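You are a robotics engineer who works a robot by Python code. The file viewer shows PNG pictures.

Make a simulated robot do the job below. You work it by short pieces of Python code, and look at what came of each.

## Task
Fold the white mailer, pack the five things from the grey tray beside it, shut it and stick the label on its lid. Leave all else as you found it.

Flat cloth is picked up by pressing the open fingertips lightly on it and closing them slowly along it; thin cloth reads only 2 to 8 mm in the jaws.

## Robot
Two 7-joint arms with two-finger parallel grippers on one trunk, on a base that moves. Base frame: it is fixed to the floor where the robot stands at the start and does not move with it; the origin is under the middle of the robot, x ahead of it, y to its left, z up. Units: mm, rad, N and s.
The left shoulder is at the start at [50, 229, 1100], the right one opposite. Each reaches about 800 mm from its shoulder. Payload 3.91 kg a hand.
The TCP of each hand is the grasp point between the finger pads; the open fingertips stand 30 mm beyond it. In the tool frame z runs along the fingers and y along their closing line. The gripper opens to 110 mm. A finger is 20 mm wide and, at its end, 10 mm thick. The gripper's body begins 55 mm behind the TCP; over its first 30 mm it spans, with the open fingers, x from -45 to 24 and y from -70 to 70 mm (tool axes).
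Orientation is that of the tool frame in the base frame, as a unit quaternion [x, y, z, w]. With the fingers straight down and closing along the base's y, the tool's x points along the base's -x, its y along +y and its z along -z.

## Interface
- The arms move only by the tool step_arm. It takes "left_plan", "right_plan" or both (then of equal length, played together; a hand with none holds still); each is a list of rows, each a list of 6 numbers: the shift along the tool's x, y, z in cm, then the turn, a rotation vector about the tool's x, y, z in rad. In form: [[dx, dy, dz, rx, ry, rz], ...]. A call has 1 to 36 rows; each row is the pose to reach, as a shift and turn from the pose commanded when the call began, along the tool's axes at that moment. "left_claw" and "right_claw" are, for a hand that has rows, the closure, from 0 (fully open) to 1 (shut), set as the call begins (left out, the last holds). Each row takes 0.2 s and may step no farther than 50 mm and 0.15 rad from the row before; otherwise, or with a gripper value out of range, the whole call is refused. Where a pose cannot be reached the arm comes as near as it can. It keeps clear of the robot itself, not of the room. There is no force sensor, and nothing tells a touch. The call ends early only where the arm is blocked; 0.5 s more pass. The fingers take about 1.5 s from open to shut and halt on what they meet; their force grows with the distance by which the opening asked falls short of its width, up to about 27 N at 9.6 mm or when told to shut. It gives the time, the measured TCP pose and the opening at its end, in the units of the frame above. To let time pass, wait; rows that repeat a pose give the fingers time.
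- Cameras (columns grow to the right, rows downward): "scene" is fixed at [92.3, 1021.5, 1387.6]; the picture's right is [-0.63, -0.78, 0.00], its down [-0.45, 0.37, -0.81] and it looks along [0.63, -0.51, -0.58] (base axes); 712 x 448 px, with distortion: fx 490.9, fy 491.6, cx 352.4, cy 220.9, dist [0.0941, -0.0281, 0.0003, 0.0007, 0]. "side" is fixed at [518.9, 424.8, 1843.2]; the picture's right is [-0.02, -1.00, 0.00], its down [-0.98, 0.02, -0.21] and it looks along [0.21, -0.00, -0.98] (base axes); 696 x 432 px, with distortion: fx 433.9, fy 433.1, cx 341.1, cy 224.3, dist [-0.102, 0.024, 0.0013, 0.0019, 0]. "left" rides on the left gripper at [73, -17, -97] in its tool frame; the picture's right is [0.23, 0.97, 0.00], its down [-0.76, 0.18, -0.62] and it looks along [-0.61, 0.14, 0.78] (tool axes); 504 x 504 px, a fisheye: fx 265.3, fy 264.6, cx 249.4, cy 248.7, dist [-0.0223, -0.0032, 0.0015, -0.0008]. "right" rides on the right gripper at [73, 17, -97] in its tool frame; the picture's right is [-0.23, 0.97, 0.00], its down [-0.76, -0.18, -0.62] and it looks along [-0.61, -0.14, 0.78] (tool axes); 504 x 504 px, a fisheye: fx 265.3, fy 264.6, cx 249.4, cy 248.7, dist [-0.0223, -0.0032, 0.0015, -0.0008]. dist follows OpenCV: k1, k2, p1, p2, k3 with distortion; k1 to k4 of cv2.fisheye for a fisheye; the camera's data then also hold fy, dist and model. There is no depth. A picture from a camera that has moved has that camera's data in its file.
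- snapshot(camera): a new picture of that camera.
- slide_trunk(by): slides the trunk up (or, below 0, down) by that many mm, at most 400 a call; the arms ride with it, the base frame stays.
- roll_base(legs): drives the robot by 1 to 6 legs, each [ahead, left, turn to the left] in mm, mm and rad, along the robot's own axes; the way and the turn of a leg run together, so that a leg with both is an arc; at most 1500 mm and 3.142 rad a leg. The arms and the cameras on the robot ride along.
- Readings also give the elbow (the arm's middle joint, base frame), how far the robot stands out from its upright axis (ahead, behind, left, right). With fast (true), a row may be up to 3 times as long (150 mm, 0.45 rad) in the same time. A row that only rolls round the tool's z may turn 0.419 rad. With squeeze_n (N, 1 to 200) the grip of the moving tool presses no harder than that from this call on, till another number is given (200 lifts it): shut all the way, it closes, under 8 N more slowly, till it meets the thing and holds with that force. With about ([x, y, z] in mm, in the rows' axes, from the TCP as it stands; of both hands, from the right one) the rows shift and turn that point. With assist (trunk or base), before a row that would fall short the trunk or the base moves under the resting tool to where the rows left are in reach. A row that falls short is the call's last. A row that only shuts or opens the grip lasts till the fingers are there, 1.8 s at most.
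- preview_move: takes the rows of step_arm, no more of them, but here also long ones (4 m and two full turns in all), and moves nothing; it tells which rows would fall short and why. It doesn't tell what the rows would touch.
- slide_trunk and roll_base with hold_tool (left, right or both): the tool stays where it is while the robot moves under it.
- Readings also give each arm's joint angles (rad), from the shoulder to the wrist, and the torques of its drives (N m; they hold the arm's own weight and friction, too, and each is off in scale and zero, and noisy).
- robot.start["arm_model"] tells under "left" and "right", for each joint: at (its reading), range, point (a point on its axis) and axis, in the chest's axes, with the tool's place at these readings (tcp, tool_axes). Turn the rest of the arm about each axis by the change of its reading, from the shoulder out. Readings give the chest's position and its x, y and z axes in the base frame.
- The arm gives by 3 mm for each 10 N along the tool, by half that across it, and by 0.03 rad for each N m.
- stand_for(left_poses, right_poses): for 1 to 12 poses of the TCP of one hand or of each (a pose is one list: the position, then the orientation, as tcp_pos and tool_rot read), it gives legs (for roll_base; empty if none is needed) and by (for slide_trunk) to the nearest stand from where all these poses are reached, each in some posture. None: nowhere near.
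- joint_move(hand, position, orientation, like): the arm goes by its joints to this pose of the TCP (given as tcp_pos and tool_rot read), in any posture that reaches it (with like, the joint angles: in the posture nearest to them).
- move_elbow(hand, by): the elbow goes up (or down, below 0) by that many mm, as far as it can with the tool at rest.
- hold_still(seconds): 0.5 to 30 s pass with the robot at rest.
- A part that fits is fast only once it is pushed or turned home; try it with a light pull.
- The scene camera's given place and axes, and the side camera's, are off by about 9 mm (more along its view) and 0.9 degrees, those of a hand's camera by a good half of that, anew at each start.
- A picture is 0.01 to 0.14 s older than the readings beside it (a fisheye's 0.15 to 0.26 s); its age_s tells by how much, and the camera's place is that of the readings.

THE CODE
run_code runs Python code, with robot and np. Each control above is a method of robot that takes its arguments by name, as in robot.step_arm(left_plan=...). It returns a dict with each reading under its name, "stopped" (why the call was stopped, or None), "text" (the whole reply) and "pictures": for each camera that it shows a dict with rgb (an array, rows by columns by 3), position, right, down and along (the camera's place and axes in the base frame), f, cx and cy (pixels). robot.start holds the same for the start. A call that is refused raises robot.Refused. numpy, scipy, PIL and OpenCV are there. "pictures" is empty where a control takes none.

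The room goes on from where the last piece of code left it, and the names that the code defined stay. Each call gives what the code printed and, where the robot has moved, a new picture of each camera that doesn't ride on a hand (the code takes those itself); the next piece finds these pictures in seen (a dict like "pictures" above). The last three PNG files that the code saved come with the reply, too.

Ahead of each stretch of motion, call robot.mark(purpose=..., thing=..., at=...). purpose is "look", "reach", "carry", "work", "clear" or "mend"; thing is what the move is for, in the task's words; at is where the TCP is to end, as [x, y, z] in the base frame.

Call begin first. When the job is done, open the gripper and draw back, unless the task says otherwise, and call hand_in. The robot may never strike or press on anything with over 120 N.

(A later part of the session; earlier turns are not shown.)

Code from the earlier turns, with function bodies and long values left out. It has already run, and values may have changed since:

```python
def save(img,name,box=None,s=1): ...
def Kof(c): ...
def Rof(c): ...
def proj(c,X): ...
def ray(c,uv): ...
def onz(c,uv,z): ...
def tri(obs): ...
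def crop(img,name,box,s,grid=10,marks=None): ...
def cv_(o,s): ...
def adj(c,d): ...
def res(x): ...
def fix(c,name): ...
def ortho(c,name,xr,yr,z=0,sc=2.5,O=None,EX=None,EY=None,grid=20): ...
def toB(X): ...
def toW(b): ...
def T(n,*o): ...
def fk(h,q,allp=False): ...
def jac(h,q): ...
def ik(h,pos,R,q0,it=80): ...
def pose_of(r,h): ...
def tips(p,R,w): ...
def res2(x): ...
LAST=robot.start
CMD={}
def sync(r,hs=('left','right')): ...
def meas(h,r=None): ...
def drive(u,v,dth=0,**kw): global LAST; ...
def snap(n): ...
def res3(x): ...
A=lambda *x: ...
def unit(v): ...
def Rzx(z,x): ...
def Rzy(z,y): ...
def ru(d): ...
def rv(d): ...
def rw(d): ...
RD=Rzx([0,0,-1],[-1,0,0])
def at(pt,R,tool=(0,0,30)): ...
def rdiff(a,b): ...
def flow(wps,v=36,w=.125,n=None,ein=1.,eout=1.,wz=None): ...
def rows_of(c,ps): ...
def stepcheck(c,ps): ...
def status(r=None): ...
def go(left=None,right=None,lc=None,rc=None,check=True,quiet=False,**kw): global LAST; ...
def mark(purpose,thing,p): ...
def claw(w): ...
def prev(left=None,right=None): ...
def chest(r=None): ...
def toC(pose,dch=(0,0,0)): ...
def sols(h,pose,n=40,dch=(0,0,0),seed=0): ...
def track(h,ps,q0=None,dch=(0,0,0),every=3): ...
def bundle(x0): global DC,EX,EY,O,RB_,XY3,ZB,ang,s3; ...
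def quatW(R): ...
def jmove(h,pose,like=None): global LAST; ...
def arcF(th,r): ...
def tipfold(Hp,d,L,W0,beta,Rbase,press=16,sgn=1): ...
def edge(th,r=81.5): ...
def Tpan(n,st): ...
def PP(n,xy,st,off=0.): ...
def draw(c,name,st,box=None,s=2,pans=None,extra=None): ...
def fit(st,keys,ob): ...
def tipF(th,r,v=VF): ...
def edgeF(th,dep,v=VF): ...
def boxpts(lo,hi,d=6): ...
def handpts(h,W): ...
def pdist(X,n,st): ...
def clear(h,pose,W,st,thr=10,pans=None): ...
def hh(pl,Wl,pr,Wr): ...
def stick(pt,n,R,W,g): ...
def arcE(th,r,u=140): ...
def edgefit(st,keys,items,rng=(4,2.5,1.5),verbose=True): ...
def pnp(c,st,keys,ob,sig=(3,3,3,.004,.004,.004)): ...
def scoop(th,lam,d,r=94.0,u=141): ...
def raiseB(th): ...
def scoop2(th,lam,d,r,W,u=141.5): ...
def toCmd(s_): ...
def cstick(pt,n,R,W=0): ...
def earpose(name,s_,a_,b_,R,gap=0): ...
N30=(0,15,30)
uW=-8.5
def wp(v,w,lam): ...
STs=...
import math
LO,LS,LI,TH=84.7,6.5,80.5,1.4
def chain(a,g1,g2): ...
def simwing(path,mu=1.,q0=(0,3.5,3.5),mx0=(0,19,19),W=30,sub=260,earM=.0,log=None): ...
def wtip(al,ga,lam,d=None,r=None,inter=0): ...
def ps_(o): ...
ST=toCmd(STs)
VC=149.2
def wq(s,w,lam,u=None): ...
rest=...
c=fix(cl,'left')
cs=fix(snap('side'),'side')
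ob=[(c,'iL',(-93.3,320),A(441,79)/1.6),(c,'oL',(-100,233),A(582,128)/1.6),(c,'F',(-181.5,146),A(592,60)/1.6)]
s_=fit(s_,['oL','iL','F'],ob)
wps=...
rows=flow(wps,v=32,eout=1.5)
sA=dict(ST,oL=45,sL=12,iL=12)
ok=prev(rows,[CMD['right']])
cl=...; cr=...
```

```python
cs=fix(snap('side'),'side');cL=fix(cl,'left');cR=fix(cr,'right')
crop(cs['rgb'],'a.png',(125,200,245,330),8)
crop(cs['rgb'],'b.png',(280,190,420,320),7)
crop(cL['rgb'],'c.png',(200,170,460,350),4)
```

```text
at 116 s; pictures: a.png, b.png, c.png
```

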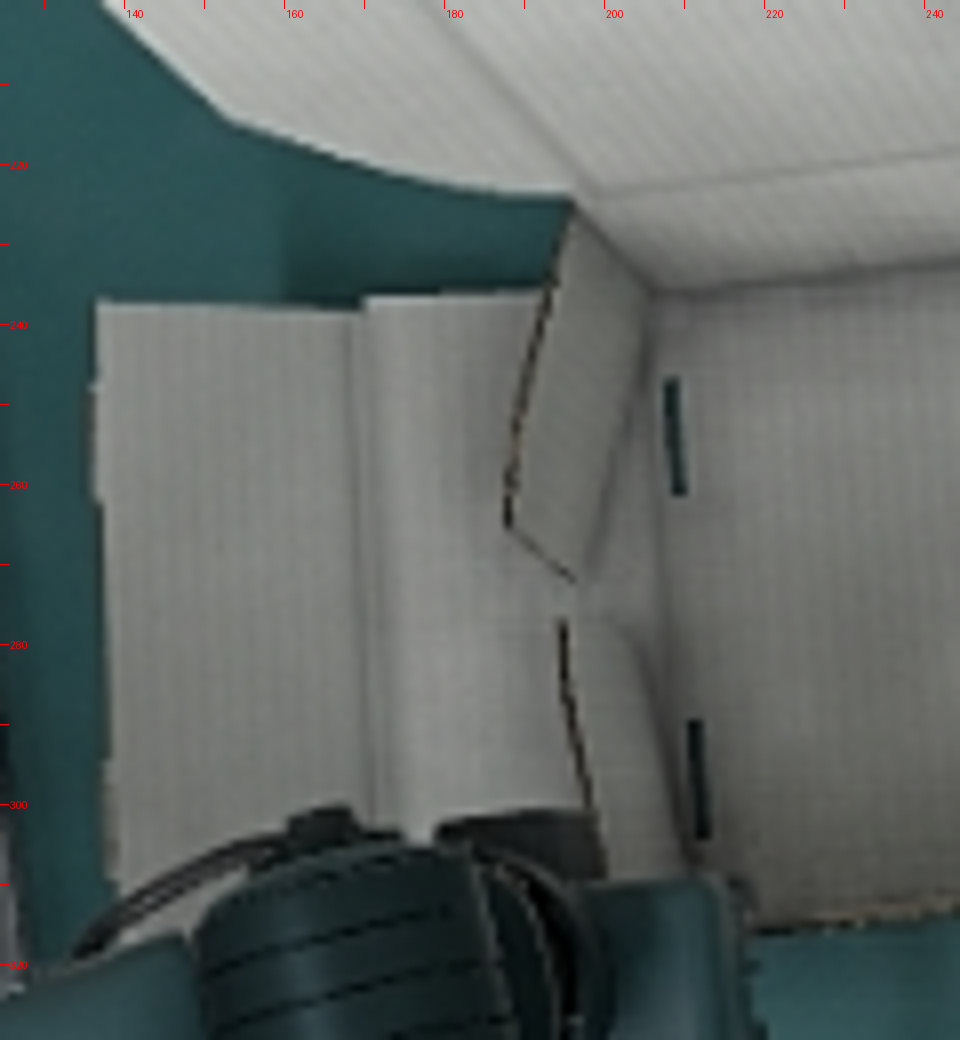

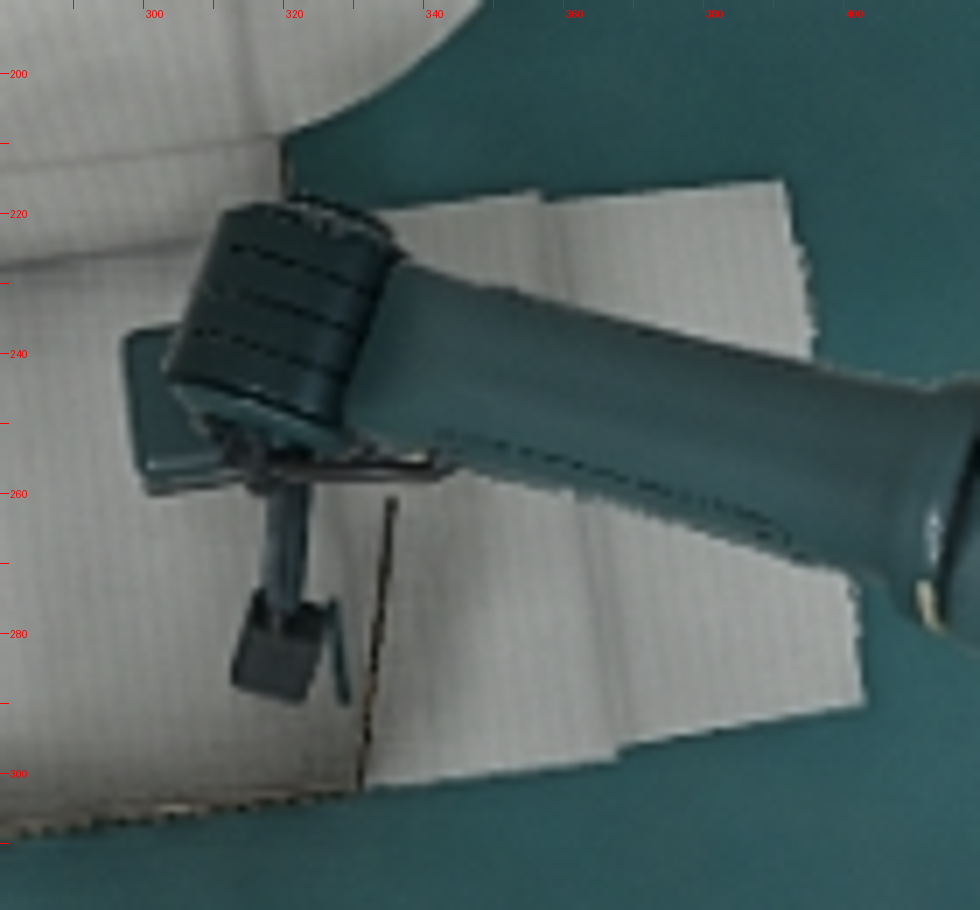

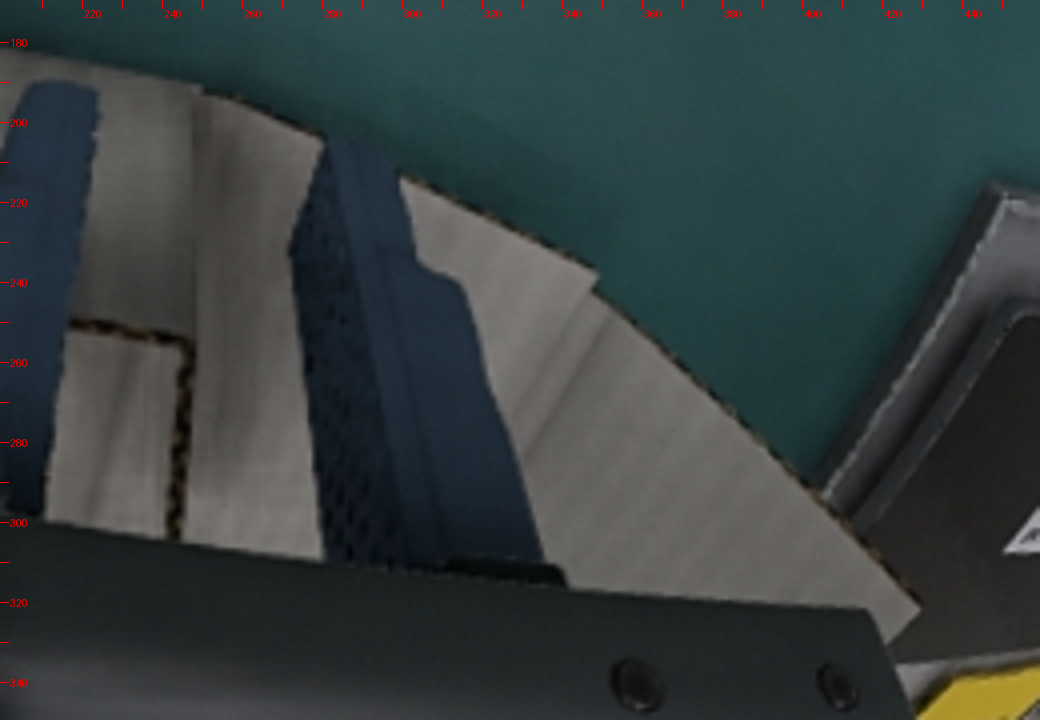

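```python
a=cv_((125,200),8);b=cv_((280,190),7);d=cv_((200,170),4)
sS=dict(STs,F=88,oL=25,sL=6,iL=6,eFL=85)
obS=[(cs,'iL',(93.3,320),a(97,302)),(cs,'oL',(100,233),a(366,298)),(cs,'eBL',(164.3,240.4),a(508,526)),(cs,'eBL',(106,240.4),a(574,580)),(cs,'eFL',(-164,240.4),a(563,620)),
     (cs,'eFR',(-164,-240.4),b(393,497)),(cs,'F',(-181.5,-146),b(360,790)),(cs,'B',(182.5,-146),b(284,136)),(cs,'iR',(93.3,-320),b(782,182)),(cs,'iR',(-93.3,-320),b(864,702)),(cs,'oR',(100,-233),b(538,193)),(cs,'oR',(-100,-233),b(617,758))]
sS=fit(sS,['u','v','psi','oL','iL','eBL','eFL','eFR','F','B'],obS)
obL=[(cL,'iL',(-93.3,320),d(919,606)),(cL,'oL',(-100,233),d(598,272)),(cL,'F',(-181.5,146),d(190,340))]
sL_=fit(toCmd(sS),['oL','iL','F'],obL)
draw(cR,'a.png',sL_,(40,0,340,300),3,pans=['eFR','eBR','base','oR'])
draw(cs,'b.png',sS,(125,190,425,330),3.5)
```

```text
{'u': -3.1, 'v': -0.1, 'psi': -1.3, 'oL': 27.6, 'iL': 22.3, 'eBL': 75.6, 'eFL': 82.5, 'eFR': 76.5, 'F': 87.1, 'B': 80.5} res 0.6
{'oL': 25.4, 'iL': 26.7, 'F': 87.4} res 2.2
at 116 s; pictures: a.png, b.png
```

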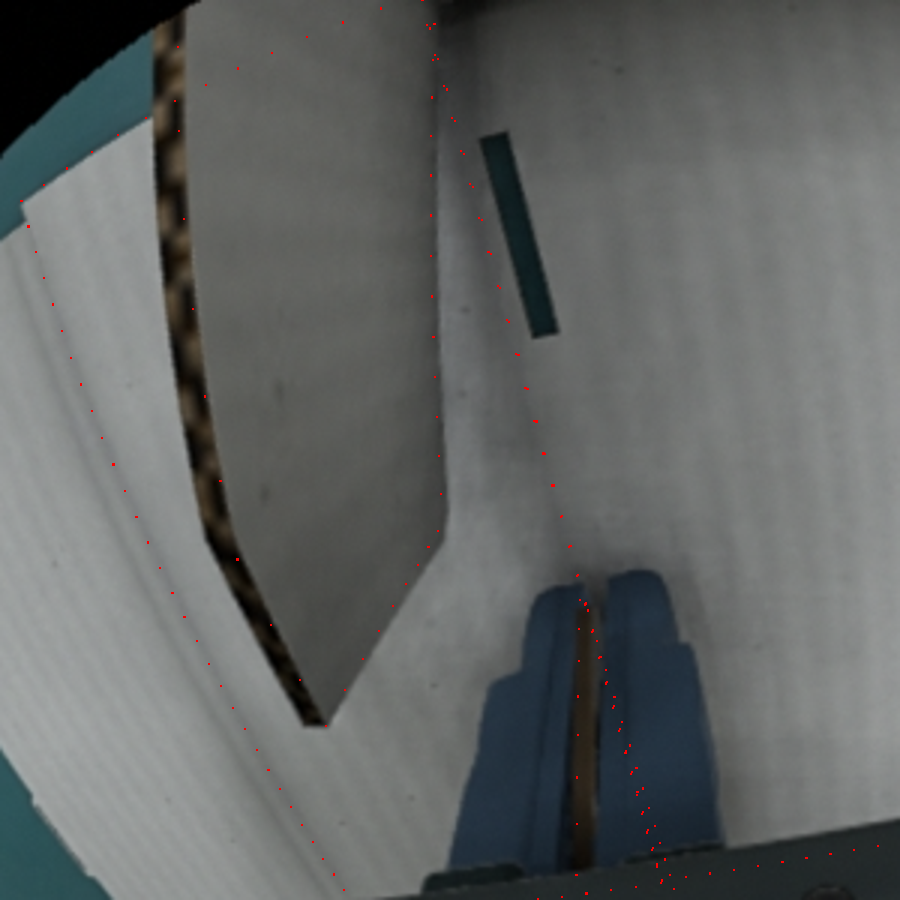

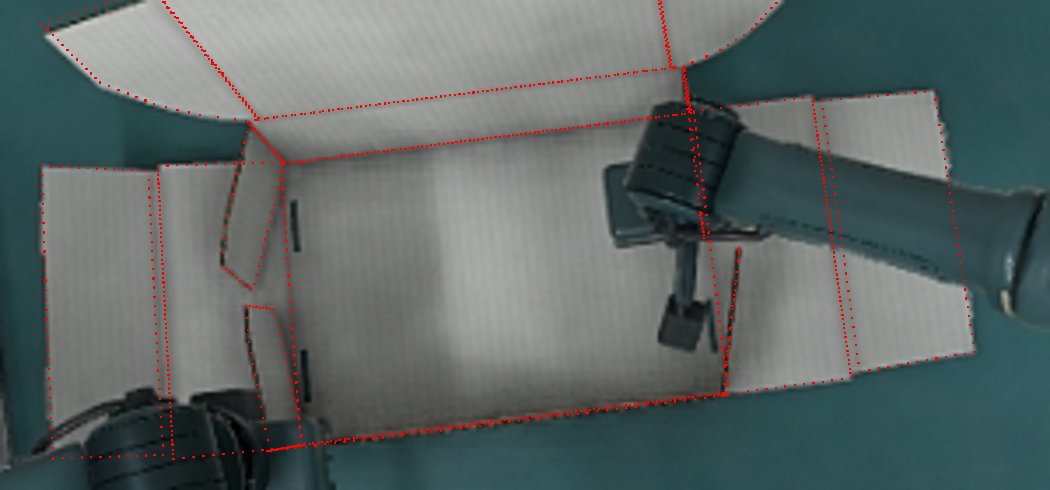

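```python
STs=sS;ST=toCmd(STs)
def rtilt(th,press=24):
    R=rv(-th)@RD;p,_=at([5,-143.6,4.3],R,(10,0,30));z=R[:,2];F=A(0,0,press)
    return (p-(.3*(F@z)*z+.15*(F-(F@z)*z)),R)
print(rtilt(0)[0],CMD['right'][0])
rows=[rtilt(t) for t in (2,6,10.5,14.5,16.5)]
for t in (16.5,):
    R=rv(-t)@RD;p_=at([5,-143.6,4.3],R,(10,0,30));print(p_[0]+R@A(24,0,-55),clear('right',p_,3,ST,15,pans=['F','eFR','B','lid']))
mark('work','white mailer: front ear',rows[-1][0])
r=go(right=rows,squeeze_n=8)
cr=snap('right');save(cr['rgb'],'c.png',None,1.8)
```

```text
[  15.  -143.6   27.1] [  15.  -143.6   27. ]
[ -32.565 -143.6     81.823] f+:table 3, f-:table 3, f-:eFR 4, body:eFR 3, cam:F 7, cam:eFR 9
right 5 rows; step [2.234 0.079] | every row is in reach
left tcp [-114.1  146.7   89.3] err [-0.3  0.5 -3.5] rot err [0.    0.002 0.002] w 30.2 q [ 1.55  0.82 -1.71  2.24  1.46 -1.46  1.42] elb [-172.  439.  317.]
right tcp [   8.1 -144.3   36.5] err [ 1.  -0.7  7.5] rot err [-0.002  0.001 -0.003] w 3.4 q [ 1.69  0.62 -2.08  1.92 -1.95  1.07 -1.71] elb [-138. -398.  350.]
t 117.1 stopped None chest [-452.   -1.  326.]
at 117 s; pictures: scene, side, c.png
```

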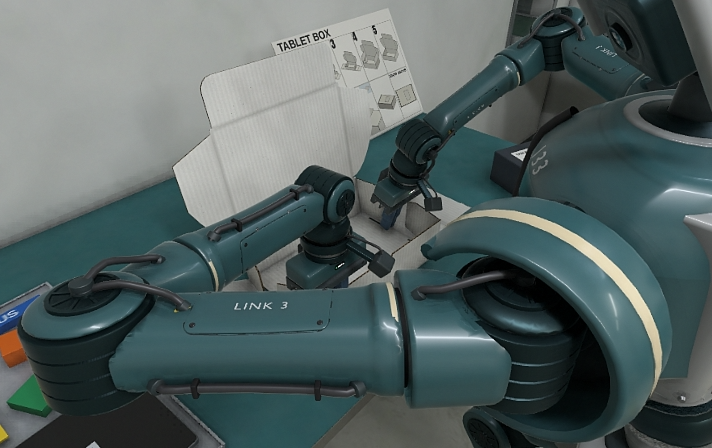

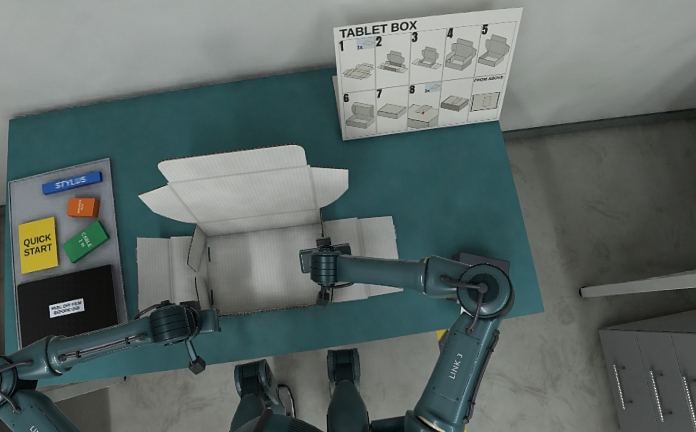

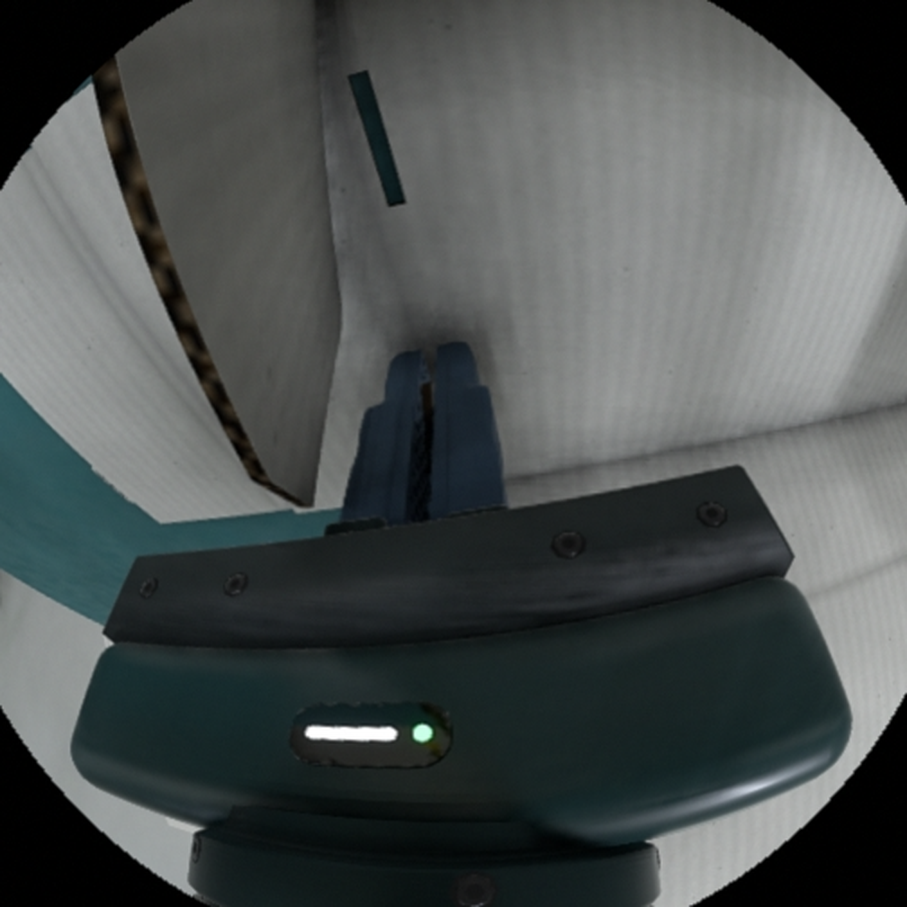

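```python
cs=fix(snap('side'),'side');cR=fix(cr,'right');cc=fix(snap('scene'),'scene')
draw(cs,'a.png',STs,(125,135,375,330),4.2)
draw(cR,'b.png',ST,(40,100,300,330),4,pans=['eFR','eBR','base','oR'])
draw(cc,'c.png',STs,(330,140,470,260),7,pans=['eFR','eBR','base','B','F'])
```

```text
at 117 s; pictures: a.png, b.png, c.png
```

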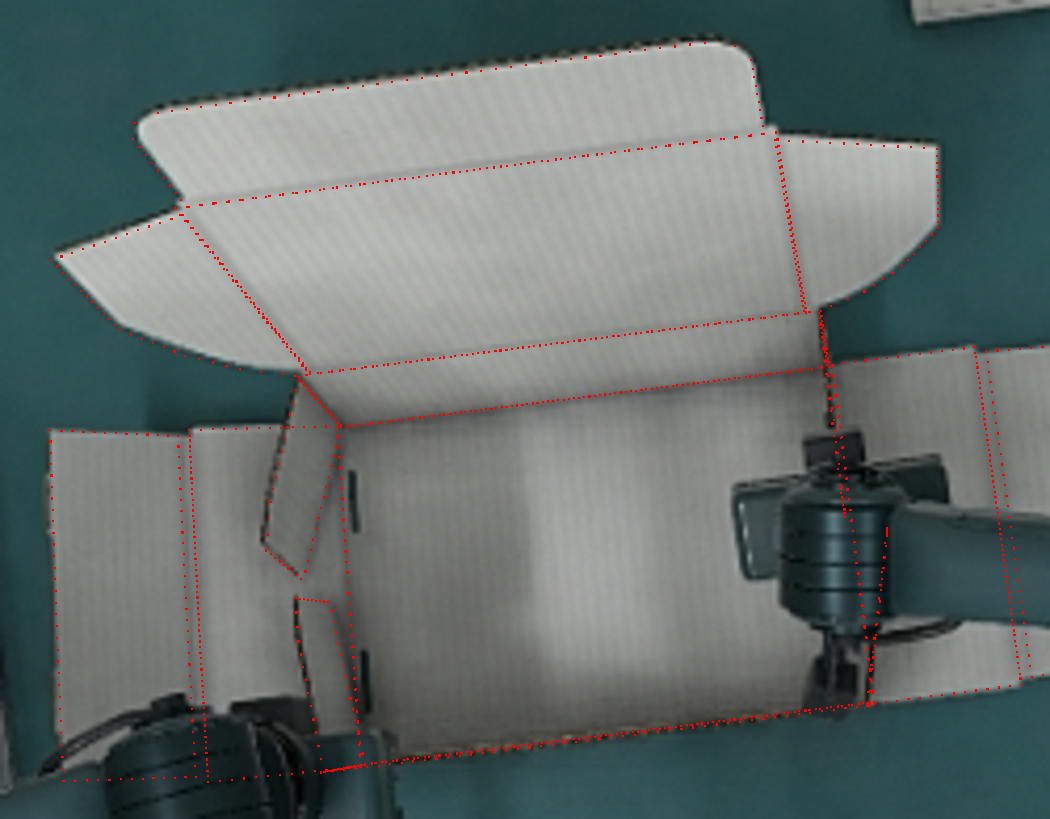

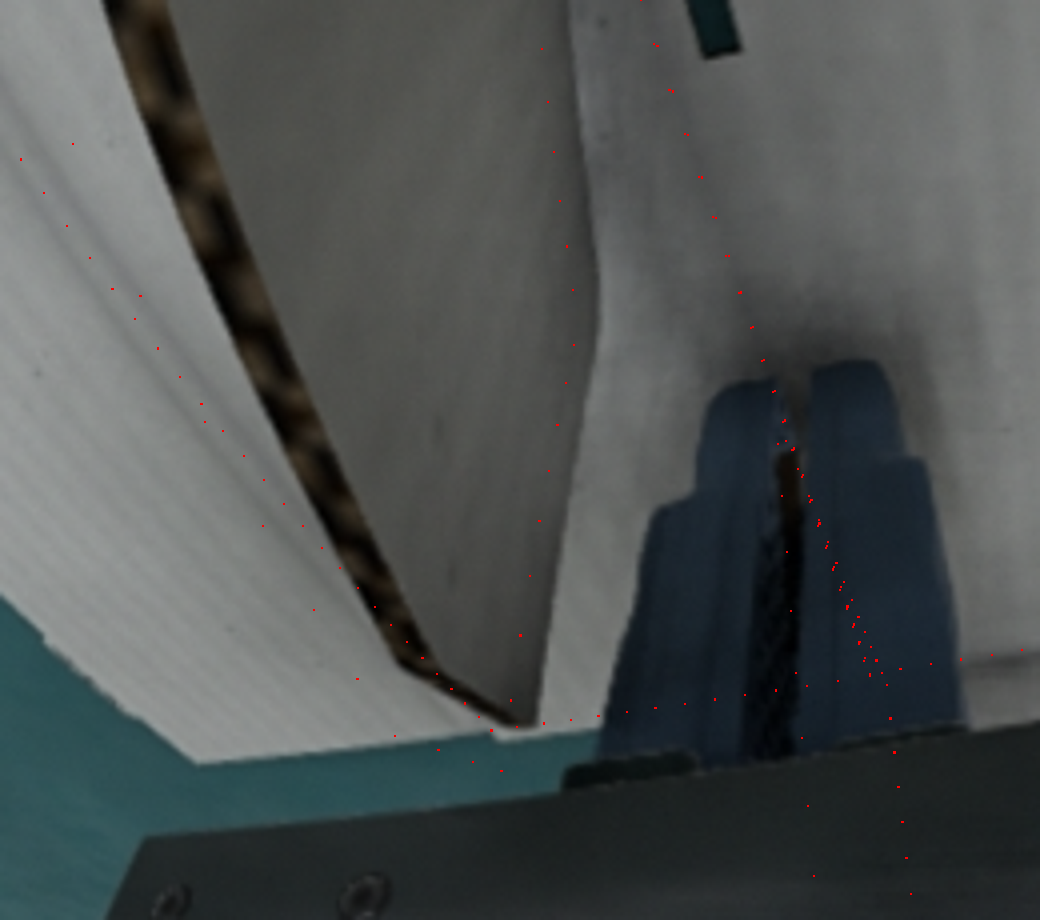

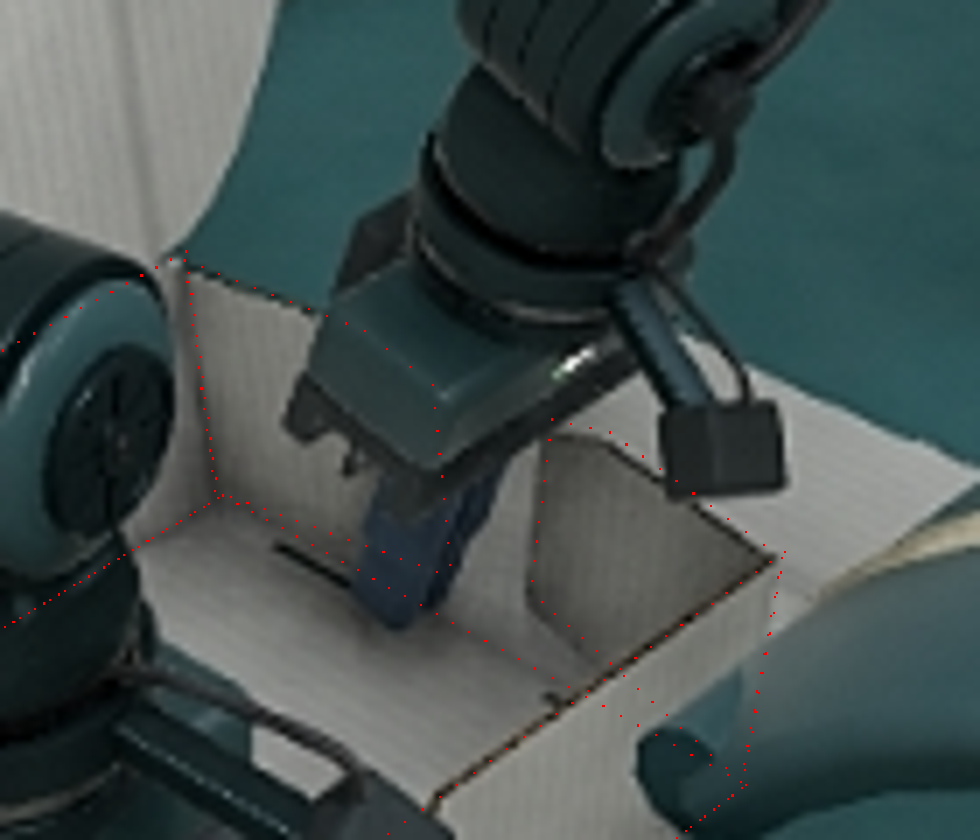

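```python
def simw2(path,mu=1.,q0=(26,15,15),mx0=(56,35,35),sub=150,earM=20.):
    """rows (s,w,lean,W): back tip corner of the inner finger"""
    q=np.radians(q0);mx=np.radians(mx0);K=215.;kc=6.;br={};out=[]
    for r0,r1 in zip(path,path[1:]):
        for t in np.linspace(0,1,sub):
            s_,w_,l_,W=np.array(r0)*(1-t)+np.array(r1)*t;l=math.radians(l_)
            ey_=A(math.cos(l),-math.sin(l));ez_=A(math.sin(l),math.cos(l));T_=A(s_,w_)
            for it in range(3):
                p1,p2,d=chain(*q);n=A(d[1],-d[0]);J=[A(0,0),p1,p2];cons=[]
                tip=p2+d*LI+n*TH;y,z=(tip-T_)@ey_,(tip-T_)@ez_;yb=-3.5*min(1,max(0,(z-22)/3))
                if yb<y<4 and z>0: cons.append(('tip',tip,-ey_,y-yb,z,ez_,3))
                elif 6<y<10 and z>0: cons.append(('tipP',tip,ey_,10-y,z,ez_,3))
                for k,(yy,zz) in enumerate([(0,0),(10,0),(-3.5,25)]):
                    P=T_+yy*ey_+zz*ez_;r=(P-p2)@d;h=(P-p2)@n-TH
                    if 0<r<LI and -3<h<0: cons.append((k,P,-n,-h,r,-d,3))
                d1=p1/LO;n1=A(d1[1],-d1[0]);P=T_+(10+W)*ey_;r=P@d1;h=P@n1-TH
                if 0<r<LO and -6<h<0: cons.append(('Nedge',P,-n1,-h,r,-d1,1))
                if LO<r<LO+2 and -8<h<0: cons.append(('LAND',P,-d1,.1,r,n1,1))
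                C=p1+n1*TH;y,z=(C-T_)@ey_-10-W,(C-T_)@ez_
                if 0<y<6 and z>0: cons.append(('Npad',C,-ey_,y,z,ez_,1))
                mx=np.maximum(mx,q);q0_=np.clip(np.minimum(.5*mx,.65*(mx-.22)),0,None)
                G=-K*(q-q0_);H=np.diag([K]*3)*1.
                c1=p1/2;c2=p2+d*LI/2
                G-=.085*A(c1[0]+c2[0],c2[0]-p1[0],c2[0]-p2[0])
                G[0]-=earM*max(0,min(1,(q[0]-.9)/.67))
                if q[0]<0: G[0]-=2e4*q[0];H[0,0]+=2e4
                if q[0]>1.6: G[0]-=2e4*(q[0]-1.6);H[0,0]+=2e4
                nb={};Ftot=0
                for key,P,nn,pen,co,tt,nj in cons:
                    fn=kc*pen;a0=br.get(key,co)
                    ft=np.clip(-kc*(co-a0),-mu*fn,mu*fn);nb[key]=co+ft/kc
                    if key in('tip','tipP','Npad'): pass
                    Fv=nn*fn+tt*ft;Ftot+=np.linalg.norm(Fv)
                    m_=np.arange(3)<nj
                    Jn=m_*A(*[(P-j)[0]*nn[1]-(P-j)[1]*nn[0] for j in J]);Jt=m_*A(*[(P-j)[0]*tt[1]-(P-j)[1]*tt[0] for j in J])
                    G+=Jn*fn+Jt*ft;H+=kc*(np.outer(Jn,Jn)+np.outer(Jt,Jt))
                dq=np.linalg.solve(H+np.eye(3)*300,G);q=q+np.clip(dq,-.004,.004)
            br=nb
        out.append((np.degrees(q[0]).round(),np.degrees(q[1]+q[2]).round(),[(c_[0],round(c_[4])) for c_ in cons],round(Ftot,1)))
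    return out
p2_=[(128,66,28,50),(108,68,28,50),(90,78,25,50),(66,95,21,50),(36,110,15,50),(4,118,10,50),(-24,115,8,50),(-43,103,10,50),(-50,88,12,50),(-50,70,10,50),(-46,52,6,50),(-40,36,2,44),(-30,22,0,30),(-21,12,0,15)]
for mu in (1.5,1.,.6,.35):
    print(mu,end=' ');ps_(simw2(p2_,mu))
```

```text
1.5 [(24, 35, [('tip', 43)], 0.3), (30, 42, [(2, 59)], 0.8), (41, 52, [(0, 33)], 1.4), (58, 52, [(0, 33)], 1.1), (75, 46, [(0, 34)], 1.3), (88, 50, [(0, 35)], 1.6), (92, 69, [(0, 38)], 2.7), (92, 93, [(1, 31)], 4.2), (92, 120, [(1, 36)], 4.6), (92, 142, [(1, 44)], 4.5), (80, 153, [(1, 63), ('Npad', 49)], 4.3), (84, 167, [(1, 67), ('Npad', 62)], 6.6), (88, 177, [(1, 73), ('Npad', 73)], 7.5)]
1.0 [(25, 33, [('tip', 43)], 0.2), (31, 39, [(2, 57)], 0.5), (43, 48, [(0, 32)], 1.2), (59, 48, [(0, 32)], 1.0), (74, 49, [(0, 35)], 1.2), (86, 54, [(0, 37)], 1.5), (92, 70, [(0, 38)], 2.2), (92, 94, [(1, 32)], 3.3), (92, 121, [(1, 37)], 3.7), (81, 139, [(1, 56)], 2.9), (80, 153, [(1, 63), ('Npad', 49)], 4.3), (84, 167, [(1, 67), ('Npad', 62)], 5.6), (88, 177, [(1, 73), ('Npad', 73)], 6.1)]
0.6 [(25, 32, [('tip', 44)], 0.1), (32, 37, [(2, 57)], 0.3), (44, 44, [(0, 30)], 0.9), (60, 47, [(0, 31)], 1.0), (72, 54, [(0, 38)], 1.2), (83, 61, [(0, 41)], 1.5), (90, 72, [(0, 41)], 1.8), (92, 94, [(1, 32)], 2.8), (83, 121, [(1, 49)], 2.4), (79, 139, [(1, 58), ('Npad', 37)], 3.3), (80, 153, [(1, 63), ('Npad', 49)], 4.1), (84, 167, [(1, 67), ('Npad', 62)], 4.9), (88, 177, [(1, 73), ('Npad', 73)], 5.2)]
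0.35 [(26, 32, [('tip', 44)], 0.1), (32, 37, [(2, 56)], 0.3), (45, 42, [(0, 30)], 0.7), (58, 50, [(0, 33)], 1.1), (69, 60, [(0, 41)], 1.3), (77, 71, [(0, 48)], 1.5), (75, 92, [(0, 64)], 1.4), (68, 111, [(1, 68)], 1.5), (61, 128, [(1, 78)], 1.5), (37, 66, [], 0.0), (37, 66, [], 0.0), (37, 66, [], 0.0), (37, 66, [], 0.0)]
at 117 s; pictures: none, as the robot has not moved
```

```python
VC=149.8
def wt(s,w,lam,W,u,tilt=0):
    return at([u,VC-.0225*(u+8.5)+s,w+2.8],rw(ST['psi'])@rv(-tilt)@ru(-lam)@RD,(0,-(W/2+10),30))
pL=[CMD['left'],wt(-25,61,0,50,-123),wt(30,64,10,50,-126),wt(105,66,24,50,-120),wt(126,66,28,50,-90),wt(118,66,28,50,-55),wt(90,78,25,50,-42),wt(66,95,21,50,-36),wt(36,110,15,50,-28),wt(4,117,10,50,-20),wt(-24,114,8,50,-12),wt(-43,103,10,50,-8),wt(-50,87,12,50,-6)]
rows=[CMD['left']]+flow(pL,v=30,eout=1.5)
rr=[rtilt(18.3),rtilt(19)]
sB=dict(ST,F=85)
for p_ in rows[1:13]: print(p_[0].round(),clear('left',p_,50,sB,12,pans=['eFL','F','oL','iL']))
for p_ in rows[-4:]: print(clear('left',p_,50,sB,25,pans=['F','B','lid','dL']),hh(p_,50,rr[-1],3).round())
ok=prev(rows,rr)
if ok:
    mark('work','white mailer: left side wall',rows[-1][0])
    r=go(left=rows,right=rr,lc=claw(50),squeeze_n=200,check=False)
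    cl=snap('left');cr=snap('right');save(np.hstack([cl['rgb'],cr['rgb']]),'c.png',None,1.4)
```

```text
[-121.  157.   94.] f-:F 3
[-124.  185.   93.] f-:eFL 8, f-:F 8
[-125.  214.   91.] 
[-125.  243.   88.] 
[-123.  272.   85.] 
[-119.  301.   82.] 
[-99. 320.  79.] f-:iL 11
[-70. 320.  79.] f-:iL 12
[-48. 305.  82.] f-:iL -1
[-40. 281.  96.] f-:iL 6
[-35. 259. 114.] f+:iL 6
[-29. 235. 129.] f+:iL 1
 208.0
 181.0
 167.0
 164.0
left 18 rows; step [29.032  0.106] | right 18 rows; step [0.904 0.031] | every row is in reach
left tcp [ -4.4 141.  116.4] err [0.7 0.8 4.6] rot err [-0.001  0.001 -0.   ] w 49.8 q [ 1.59  0.78 -1.68  1.84  1.67 -1.3   1.01] elb [-167.  432.  329.]
right tcp [   7.5 -142.9   35.4] err [1.8 0.7 6.3] rot err [-0.001  0.008 -0.01 ] w 2.3 q [ 1.68  0.62 -2.09  1.94 -2.01  1.06 -1.66] elb [-142. -396.  346.]
t 121.3 stopped None chest [-453.   -1.  328.]
at 121 s; pictures: scene, side, c.png
```

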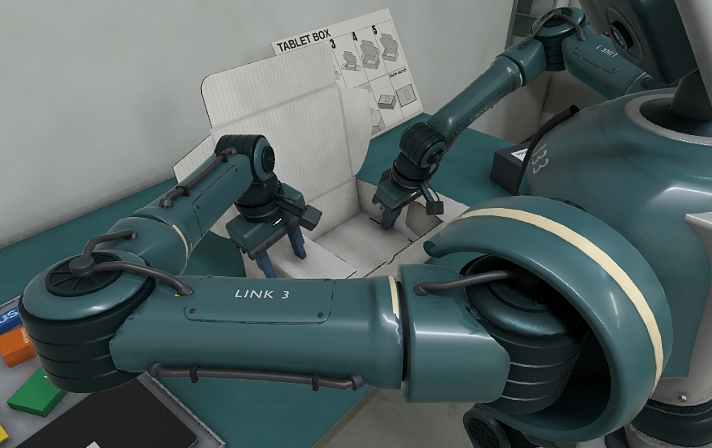

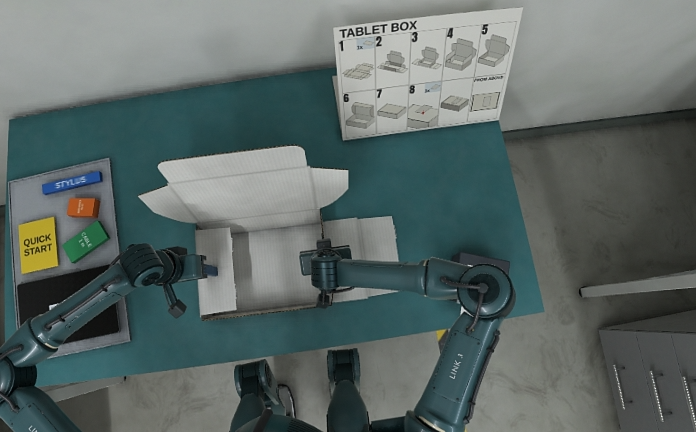

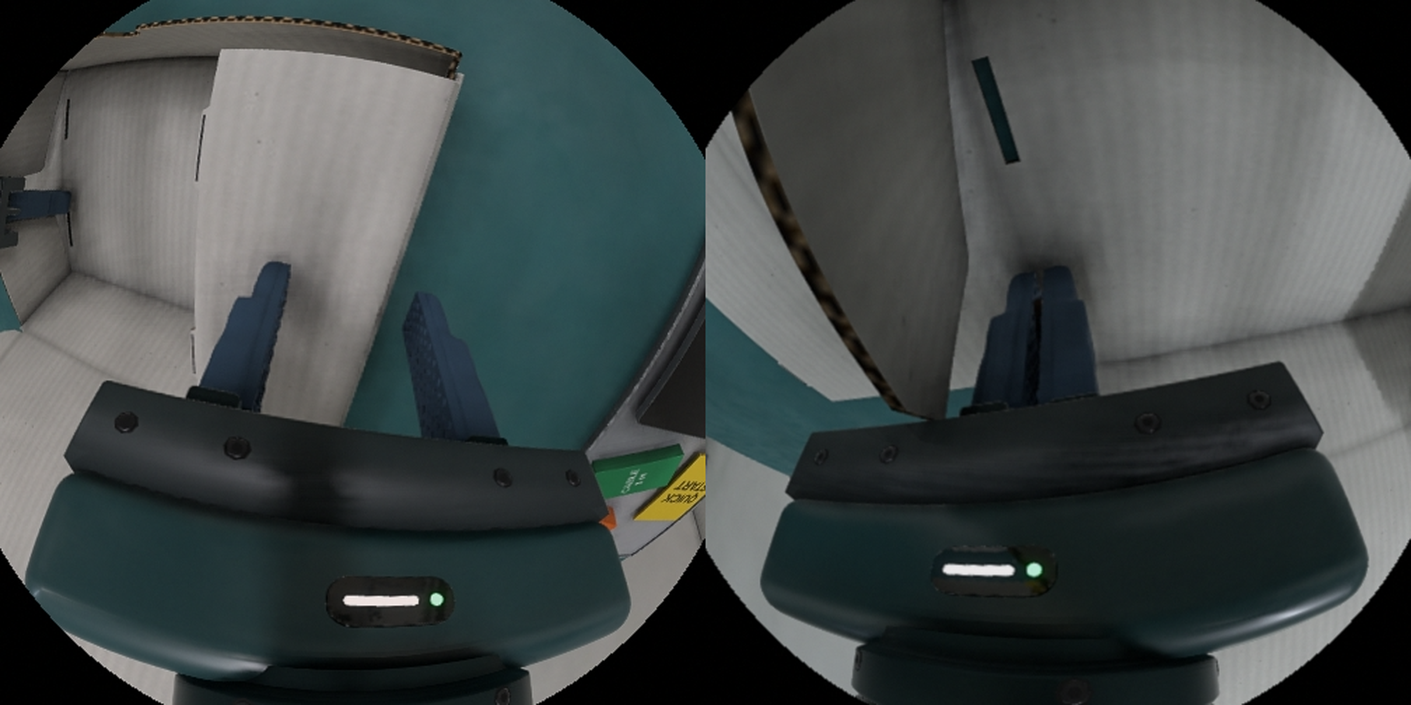

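```python
cs=fix(snap('side'),'side');cR=fix(cr,'right');cL=fix(cl,'left');cc=fix(snap('scene'),'scene')
ob=[(cL,'iL',(-93.3,320),A(220,50)/1.4),(cL,'oL',(-100,233),A(463,75)/1.4),(cL,'F',(-181.5,146),A(459,52)/1.4)]
s_=fit(dict(ST,oL=90,sL=45,iL=45),['oL','iL','F'],ob)
draw(cL,'a.png',s_,(130,0,370,330),3.2,pans=['iL','oL','F','eFL'])
draw(cs,'b.png',dict(s_,v=s_['v']-2.3),(170,135,360,335),5)
crop(cc['rgb'],'c.png',(220,150,440,300),5,grid=0)
print(LAST['left_torques'] if 'left_torques' in LAST else [k for k in LAST])
```

```text
{'oL': 89.8, 'iL': 46.6, 'F': 85.4} res 5.1
['stopped', 'text', 'time', 'left_tcp_pos', 'left_tool_rot', 'left_width', 'left_joint angles', 'left_joint torques', 'left_elbow', 'right_tcp_pos', 'right_tool_rot', 'right_width', 'right_joint angles', 'right_joint torques', 'right_elbow', "left joints allow a turn about the tool's z of", "right joints allow a turn about the tool's z of", 'trunk travel left (down, up)', 'robot x, y, heading', 'stands out', 'chest position', 'chest axes', 'pictures']
at 121 s; pictures: a.png, b.png, c.png
```

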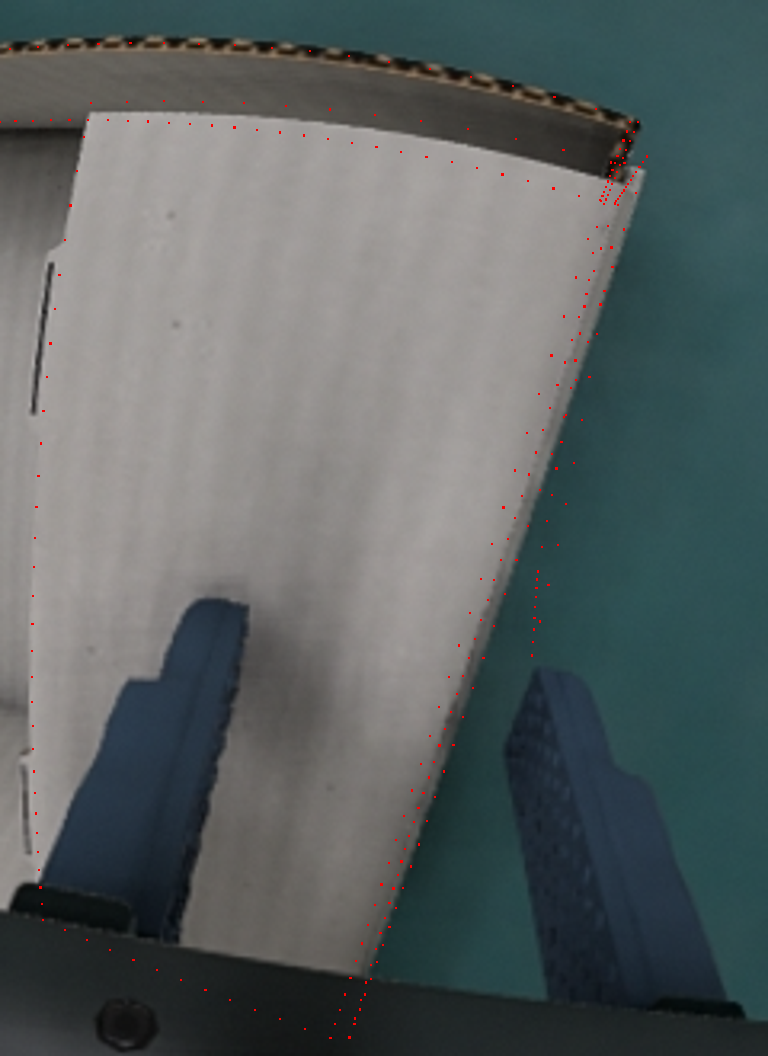

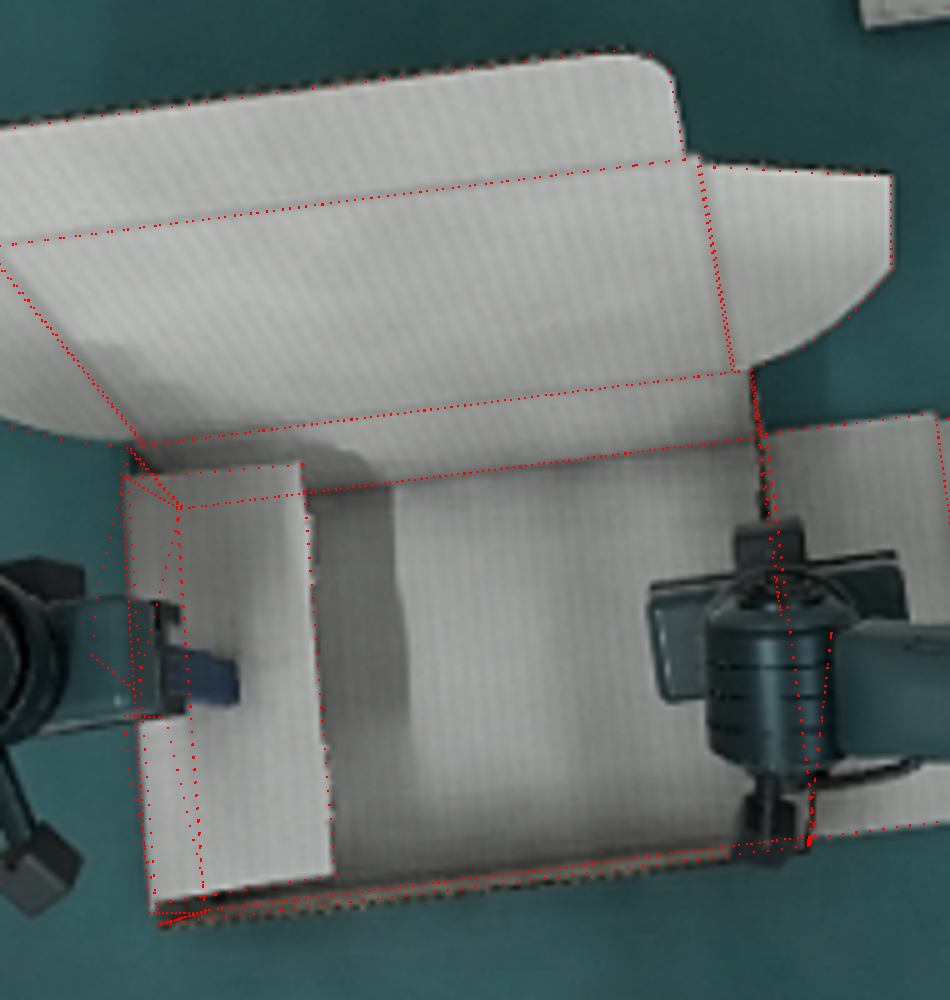

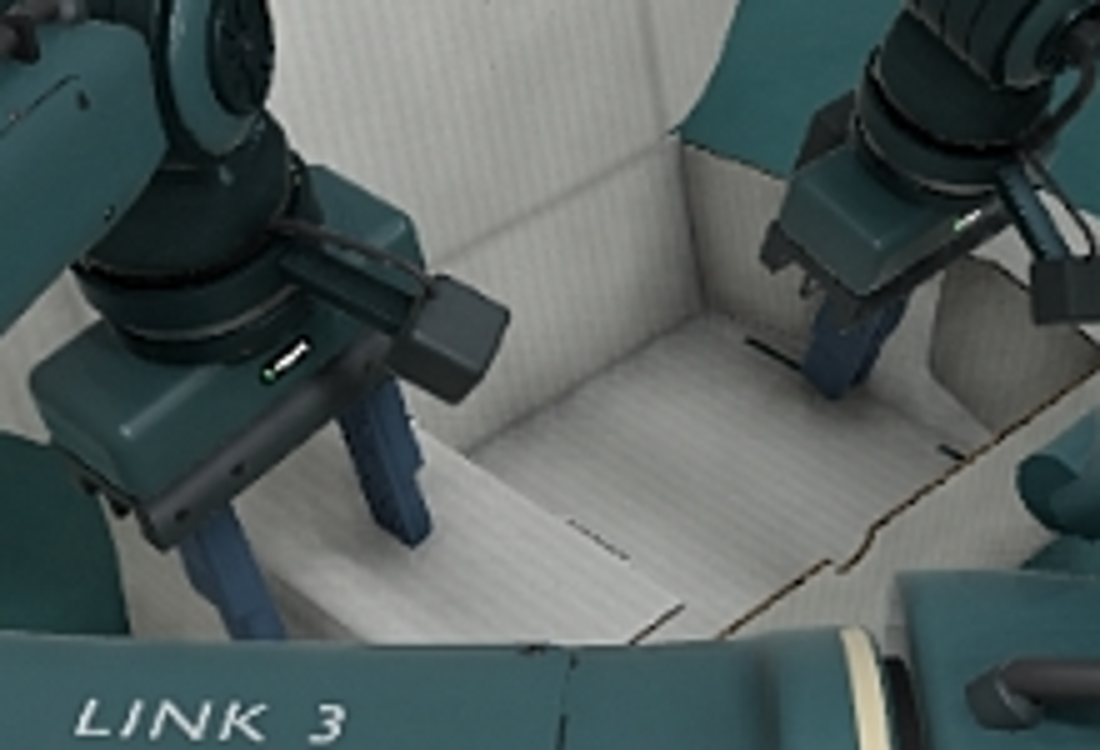

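```python
def wc(s,w,lam,u,tilt=0):   # point between the fingertips
    return at([u,VC-.0225*(u+8.5)+s,w+2.8],rw(ST['psi'])@rv(-tilt)@ru(-lam)@RD)
p0=CMD['left'];tc=p0[0]+p0[1]@A(0,0,30);print(tc-A(0,VC,2.8))
pth=[(-15.8,79.7,12,-6,0),(-14.5,66,10,-3,3),(-11,48,6,3,7),(-7,30,2,10,10.5),(-4.5,17,0,15,12)]
W_=36
sp=[(s-(W_/2+10)*math.cos(math.radians(l)),w+(W_/2+10)*math.sin(math.radians(l)),l,W_) for s,w,l,_,_ in pth]
for mu in (1.3,.6): ps_(simw2([(-50,92,12,50)]+sp,mu,q0=(90,44,44),mx0=(91,45,45)))
rows=[p0,p0]+flow([p0]+[wc(*x) for x in pth[1:]],v=14,eout=1)
print(hh(rows[-1],36,CMD['right'],12),clear('left',rows[-1],36,dict(ST,F=86,B=86),20,pans=['F','B','lid']))
mark('work','white mailer: left side wall',rows[-1][0])
r=go(left=rows,right=[CMD['right']],lc=claw(36),rc=claw(12))
cl=snap('left');cr=snap('right');save(np.hstack([cl['rgb'],cr['rgb']]),'c.png',None,1.4)
```

```text
[ -5.223 -15.83   79.723]
[(89, 103, [(1, 31), ('Nedge', 76)], 16.6), (90, 126, [(1, 32)], 4.3), (84, 146, [(1, 48), ('Npad', 38)], 4.5), (82, 160, [(1, 62), ('Npad', 54)], 5.3), (82, 166, [(1, 74), ('Npad', 67)], 5.5)]
[(89, 103, [(1, 30), ('Nedge', 76)], 8.5), (88, 125, [(1, 34), ('Nedge', 63)], 4.7), (83, 146, [(1, 49), ('Npad', 38)], 4.6), (82, 160, [(1, 63), ('Npad', 54)], 4.6), (82, 167, [(1, 74), ('Npad', 67)], 4.4)]
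148.56776975430418 f+:table 17, f-:table 17
left 8 rows; step [13.306  0.072] | right 8 rows; step [0. 0.] | every row is in reach
STOPPED stopped in row 7 (left hand): the arm was blocked; the commanded pose is now the measured one
time: 123.3
left_tcp_pos: [619.8, 731.9, 891.1]
left_tool_rot: [-0.04, 0.995, -0.074, 0.06]
left_width: 36.4
left_joint angles: [1.611, 0.777, -1.714, 1.913, 1.529, -1.265, 1.1]
left_joint torques: [9.78, -2.49, 4.15, 0.26, 0.17, 0.68, 0.03]
left_elbow: [423.2, 1001.7, 1111.2]
right_tcp_pos: [665.6, 456.0, 814.3]
right_tool_rot: [-0.062, 0.985, 0.011, 0.161]
right_width: 12.2
right_joint angles: [1.686, 0.623, -2.084, 1.941, -2.004, 1.061, -1.67]
right_joint torques: [14.81, -0.38, 4.9, 0.9, -0.76, 0.02, 0.25]
right_elbow: [548.3, 186.3, 1124.4]
left joints allow a turn about the tool's z of: [4.014, -1.92]
right joints allow a turn about the tool's z of: [5.585, -1.571]
trunk travel left (down, up): [-327.0, 176.0]
robot x, y, heading: [191.9, 538.1, 0.121]
stands out: [487.0, 295.0, 495.0, 465.0]
chest position: [191.9, 539.2, 1105.4]
chest axes: [[0.9926, 0.1211, 0.0017], [-0.1211, 0.9926, 0.0], [-0.0017, -0.0002, 1.0]]
stopped in row 7 (left hand): the arm was blocked; the commanded pose is now the measured one
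left tcp [ -2.8 136.3 112.6] err [-11.6  -8.6  63.5] rot err [-0.149  0.1   -0.039] w 36.4 q [ 1.61  0.78 -1.71  1.91  1.53 -1.26  1.1 ] elb [-164.  429.  333.]
right tcp [   8.  -143.1   35.8] err [2.2 0.5 6.7] rot err [0.002 0.007 0.   ] w 12.2 q [ 1.69  0.62 -2.08  1.94 -2.    1.06 -1.67] elb [-142. -396.  346.]
t 123.3 stopped stopped in row 7 (left hand): the arm was blocked; the commanded pose is now the measured one chest [-452.   -1.  327.]
Traceback (most recent call last):
  File "code82", line 12, in <module>
    r=go(left=rows,right=[CMD['right']],lc=claw(36),rc=claw(12))
  File "code15", line 70, in go
    status();raise RuntimeError('stopped')
             ^^^^^^^^^^^^^^^^^^^^^^^^^^^^^
RuntimeError: stopped
at 123 s; pictures: scene, side
```

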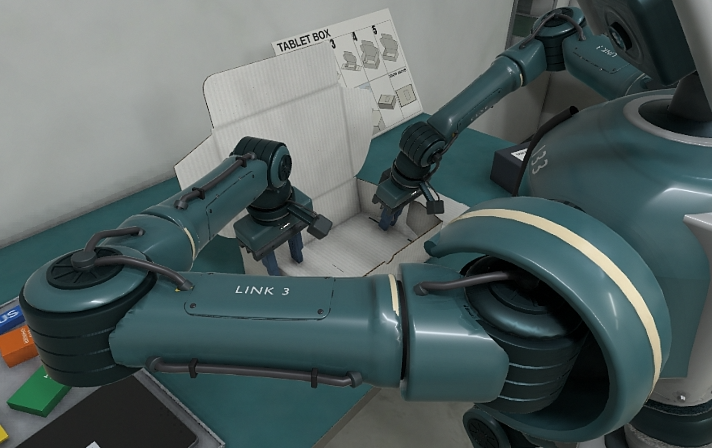

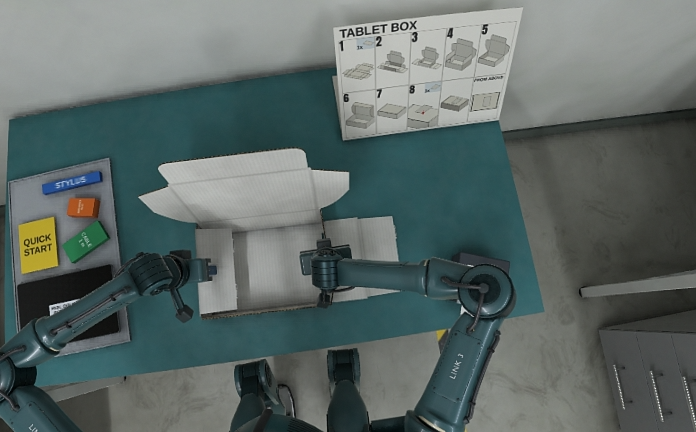

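```python
for k in('left_joint torques','right_joint torques'): print(k,r[k],LAST[k])
cs=fix(snap('side'),'side');cR=fix(snap('right'),'right');cL=fix(snap('left'),'left');cc=fix(snap('scene'),'scene')
save(np.hstack([cL['rgb'],cR['rgb']]),'a.png',None,1.5)
draw(cs,'b.png',dict(s_,v=s_['v']-2.3),(170,135,360,335),5)
crop(cR['rgb'],'c.png',(384,40,504,300),4,grid=0)
```

```text
left_joint torques [8.7, -1.81, 4.48, -0.25, -0.24, 1.01, -0.04] [9.78, -2.49, 4.15, 0.26, 0.17, 0.68, 0.03]
right_joint torques [8.04, -1.84, 1.65, 4.07, 0.35, -0.47, -0.01] [14.81, -0.38, 4.9, 0.9, -0.76, 0.02, 0.25]
at 123 s; pictures: a.png, b.png, c.png
```

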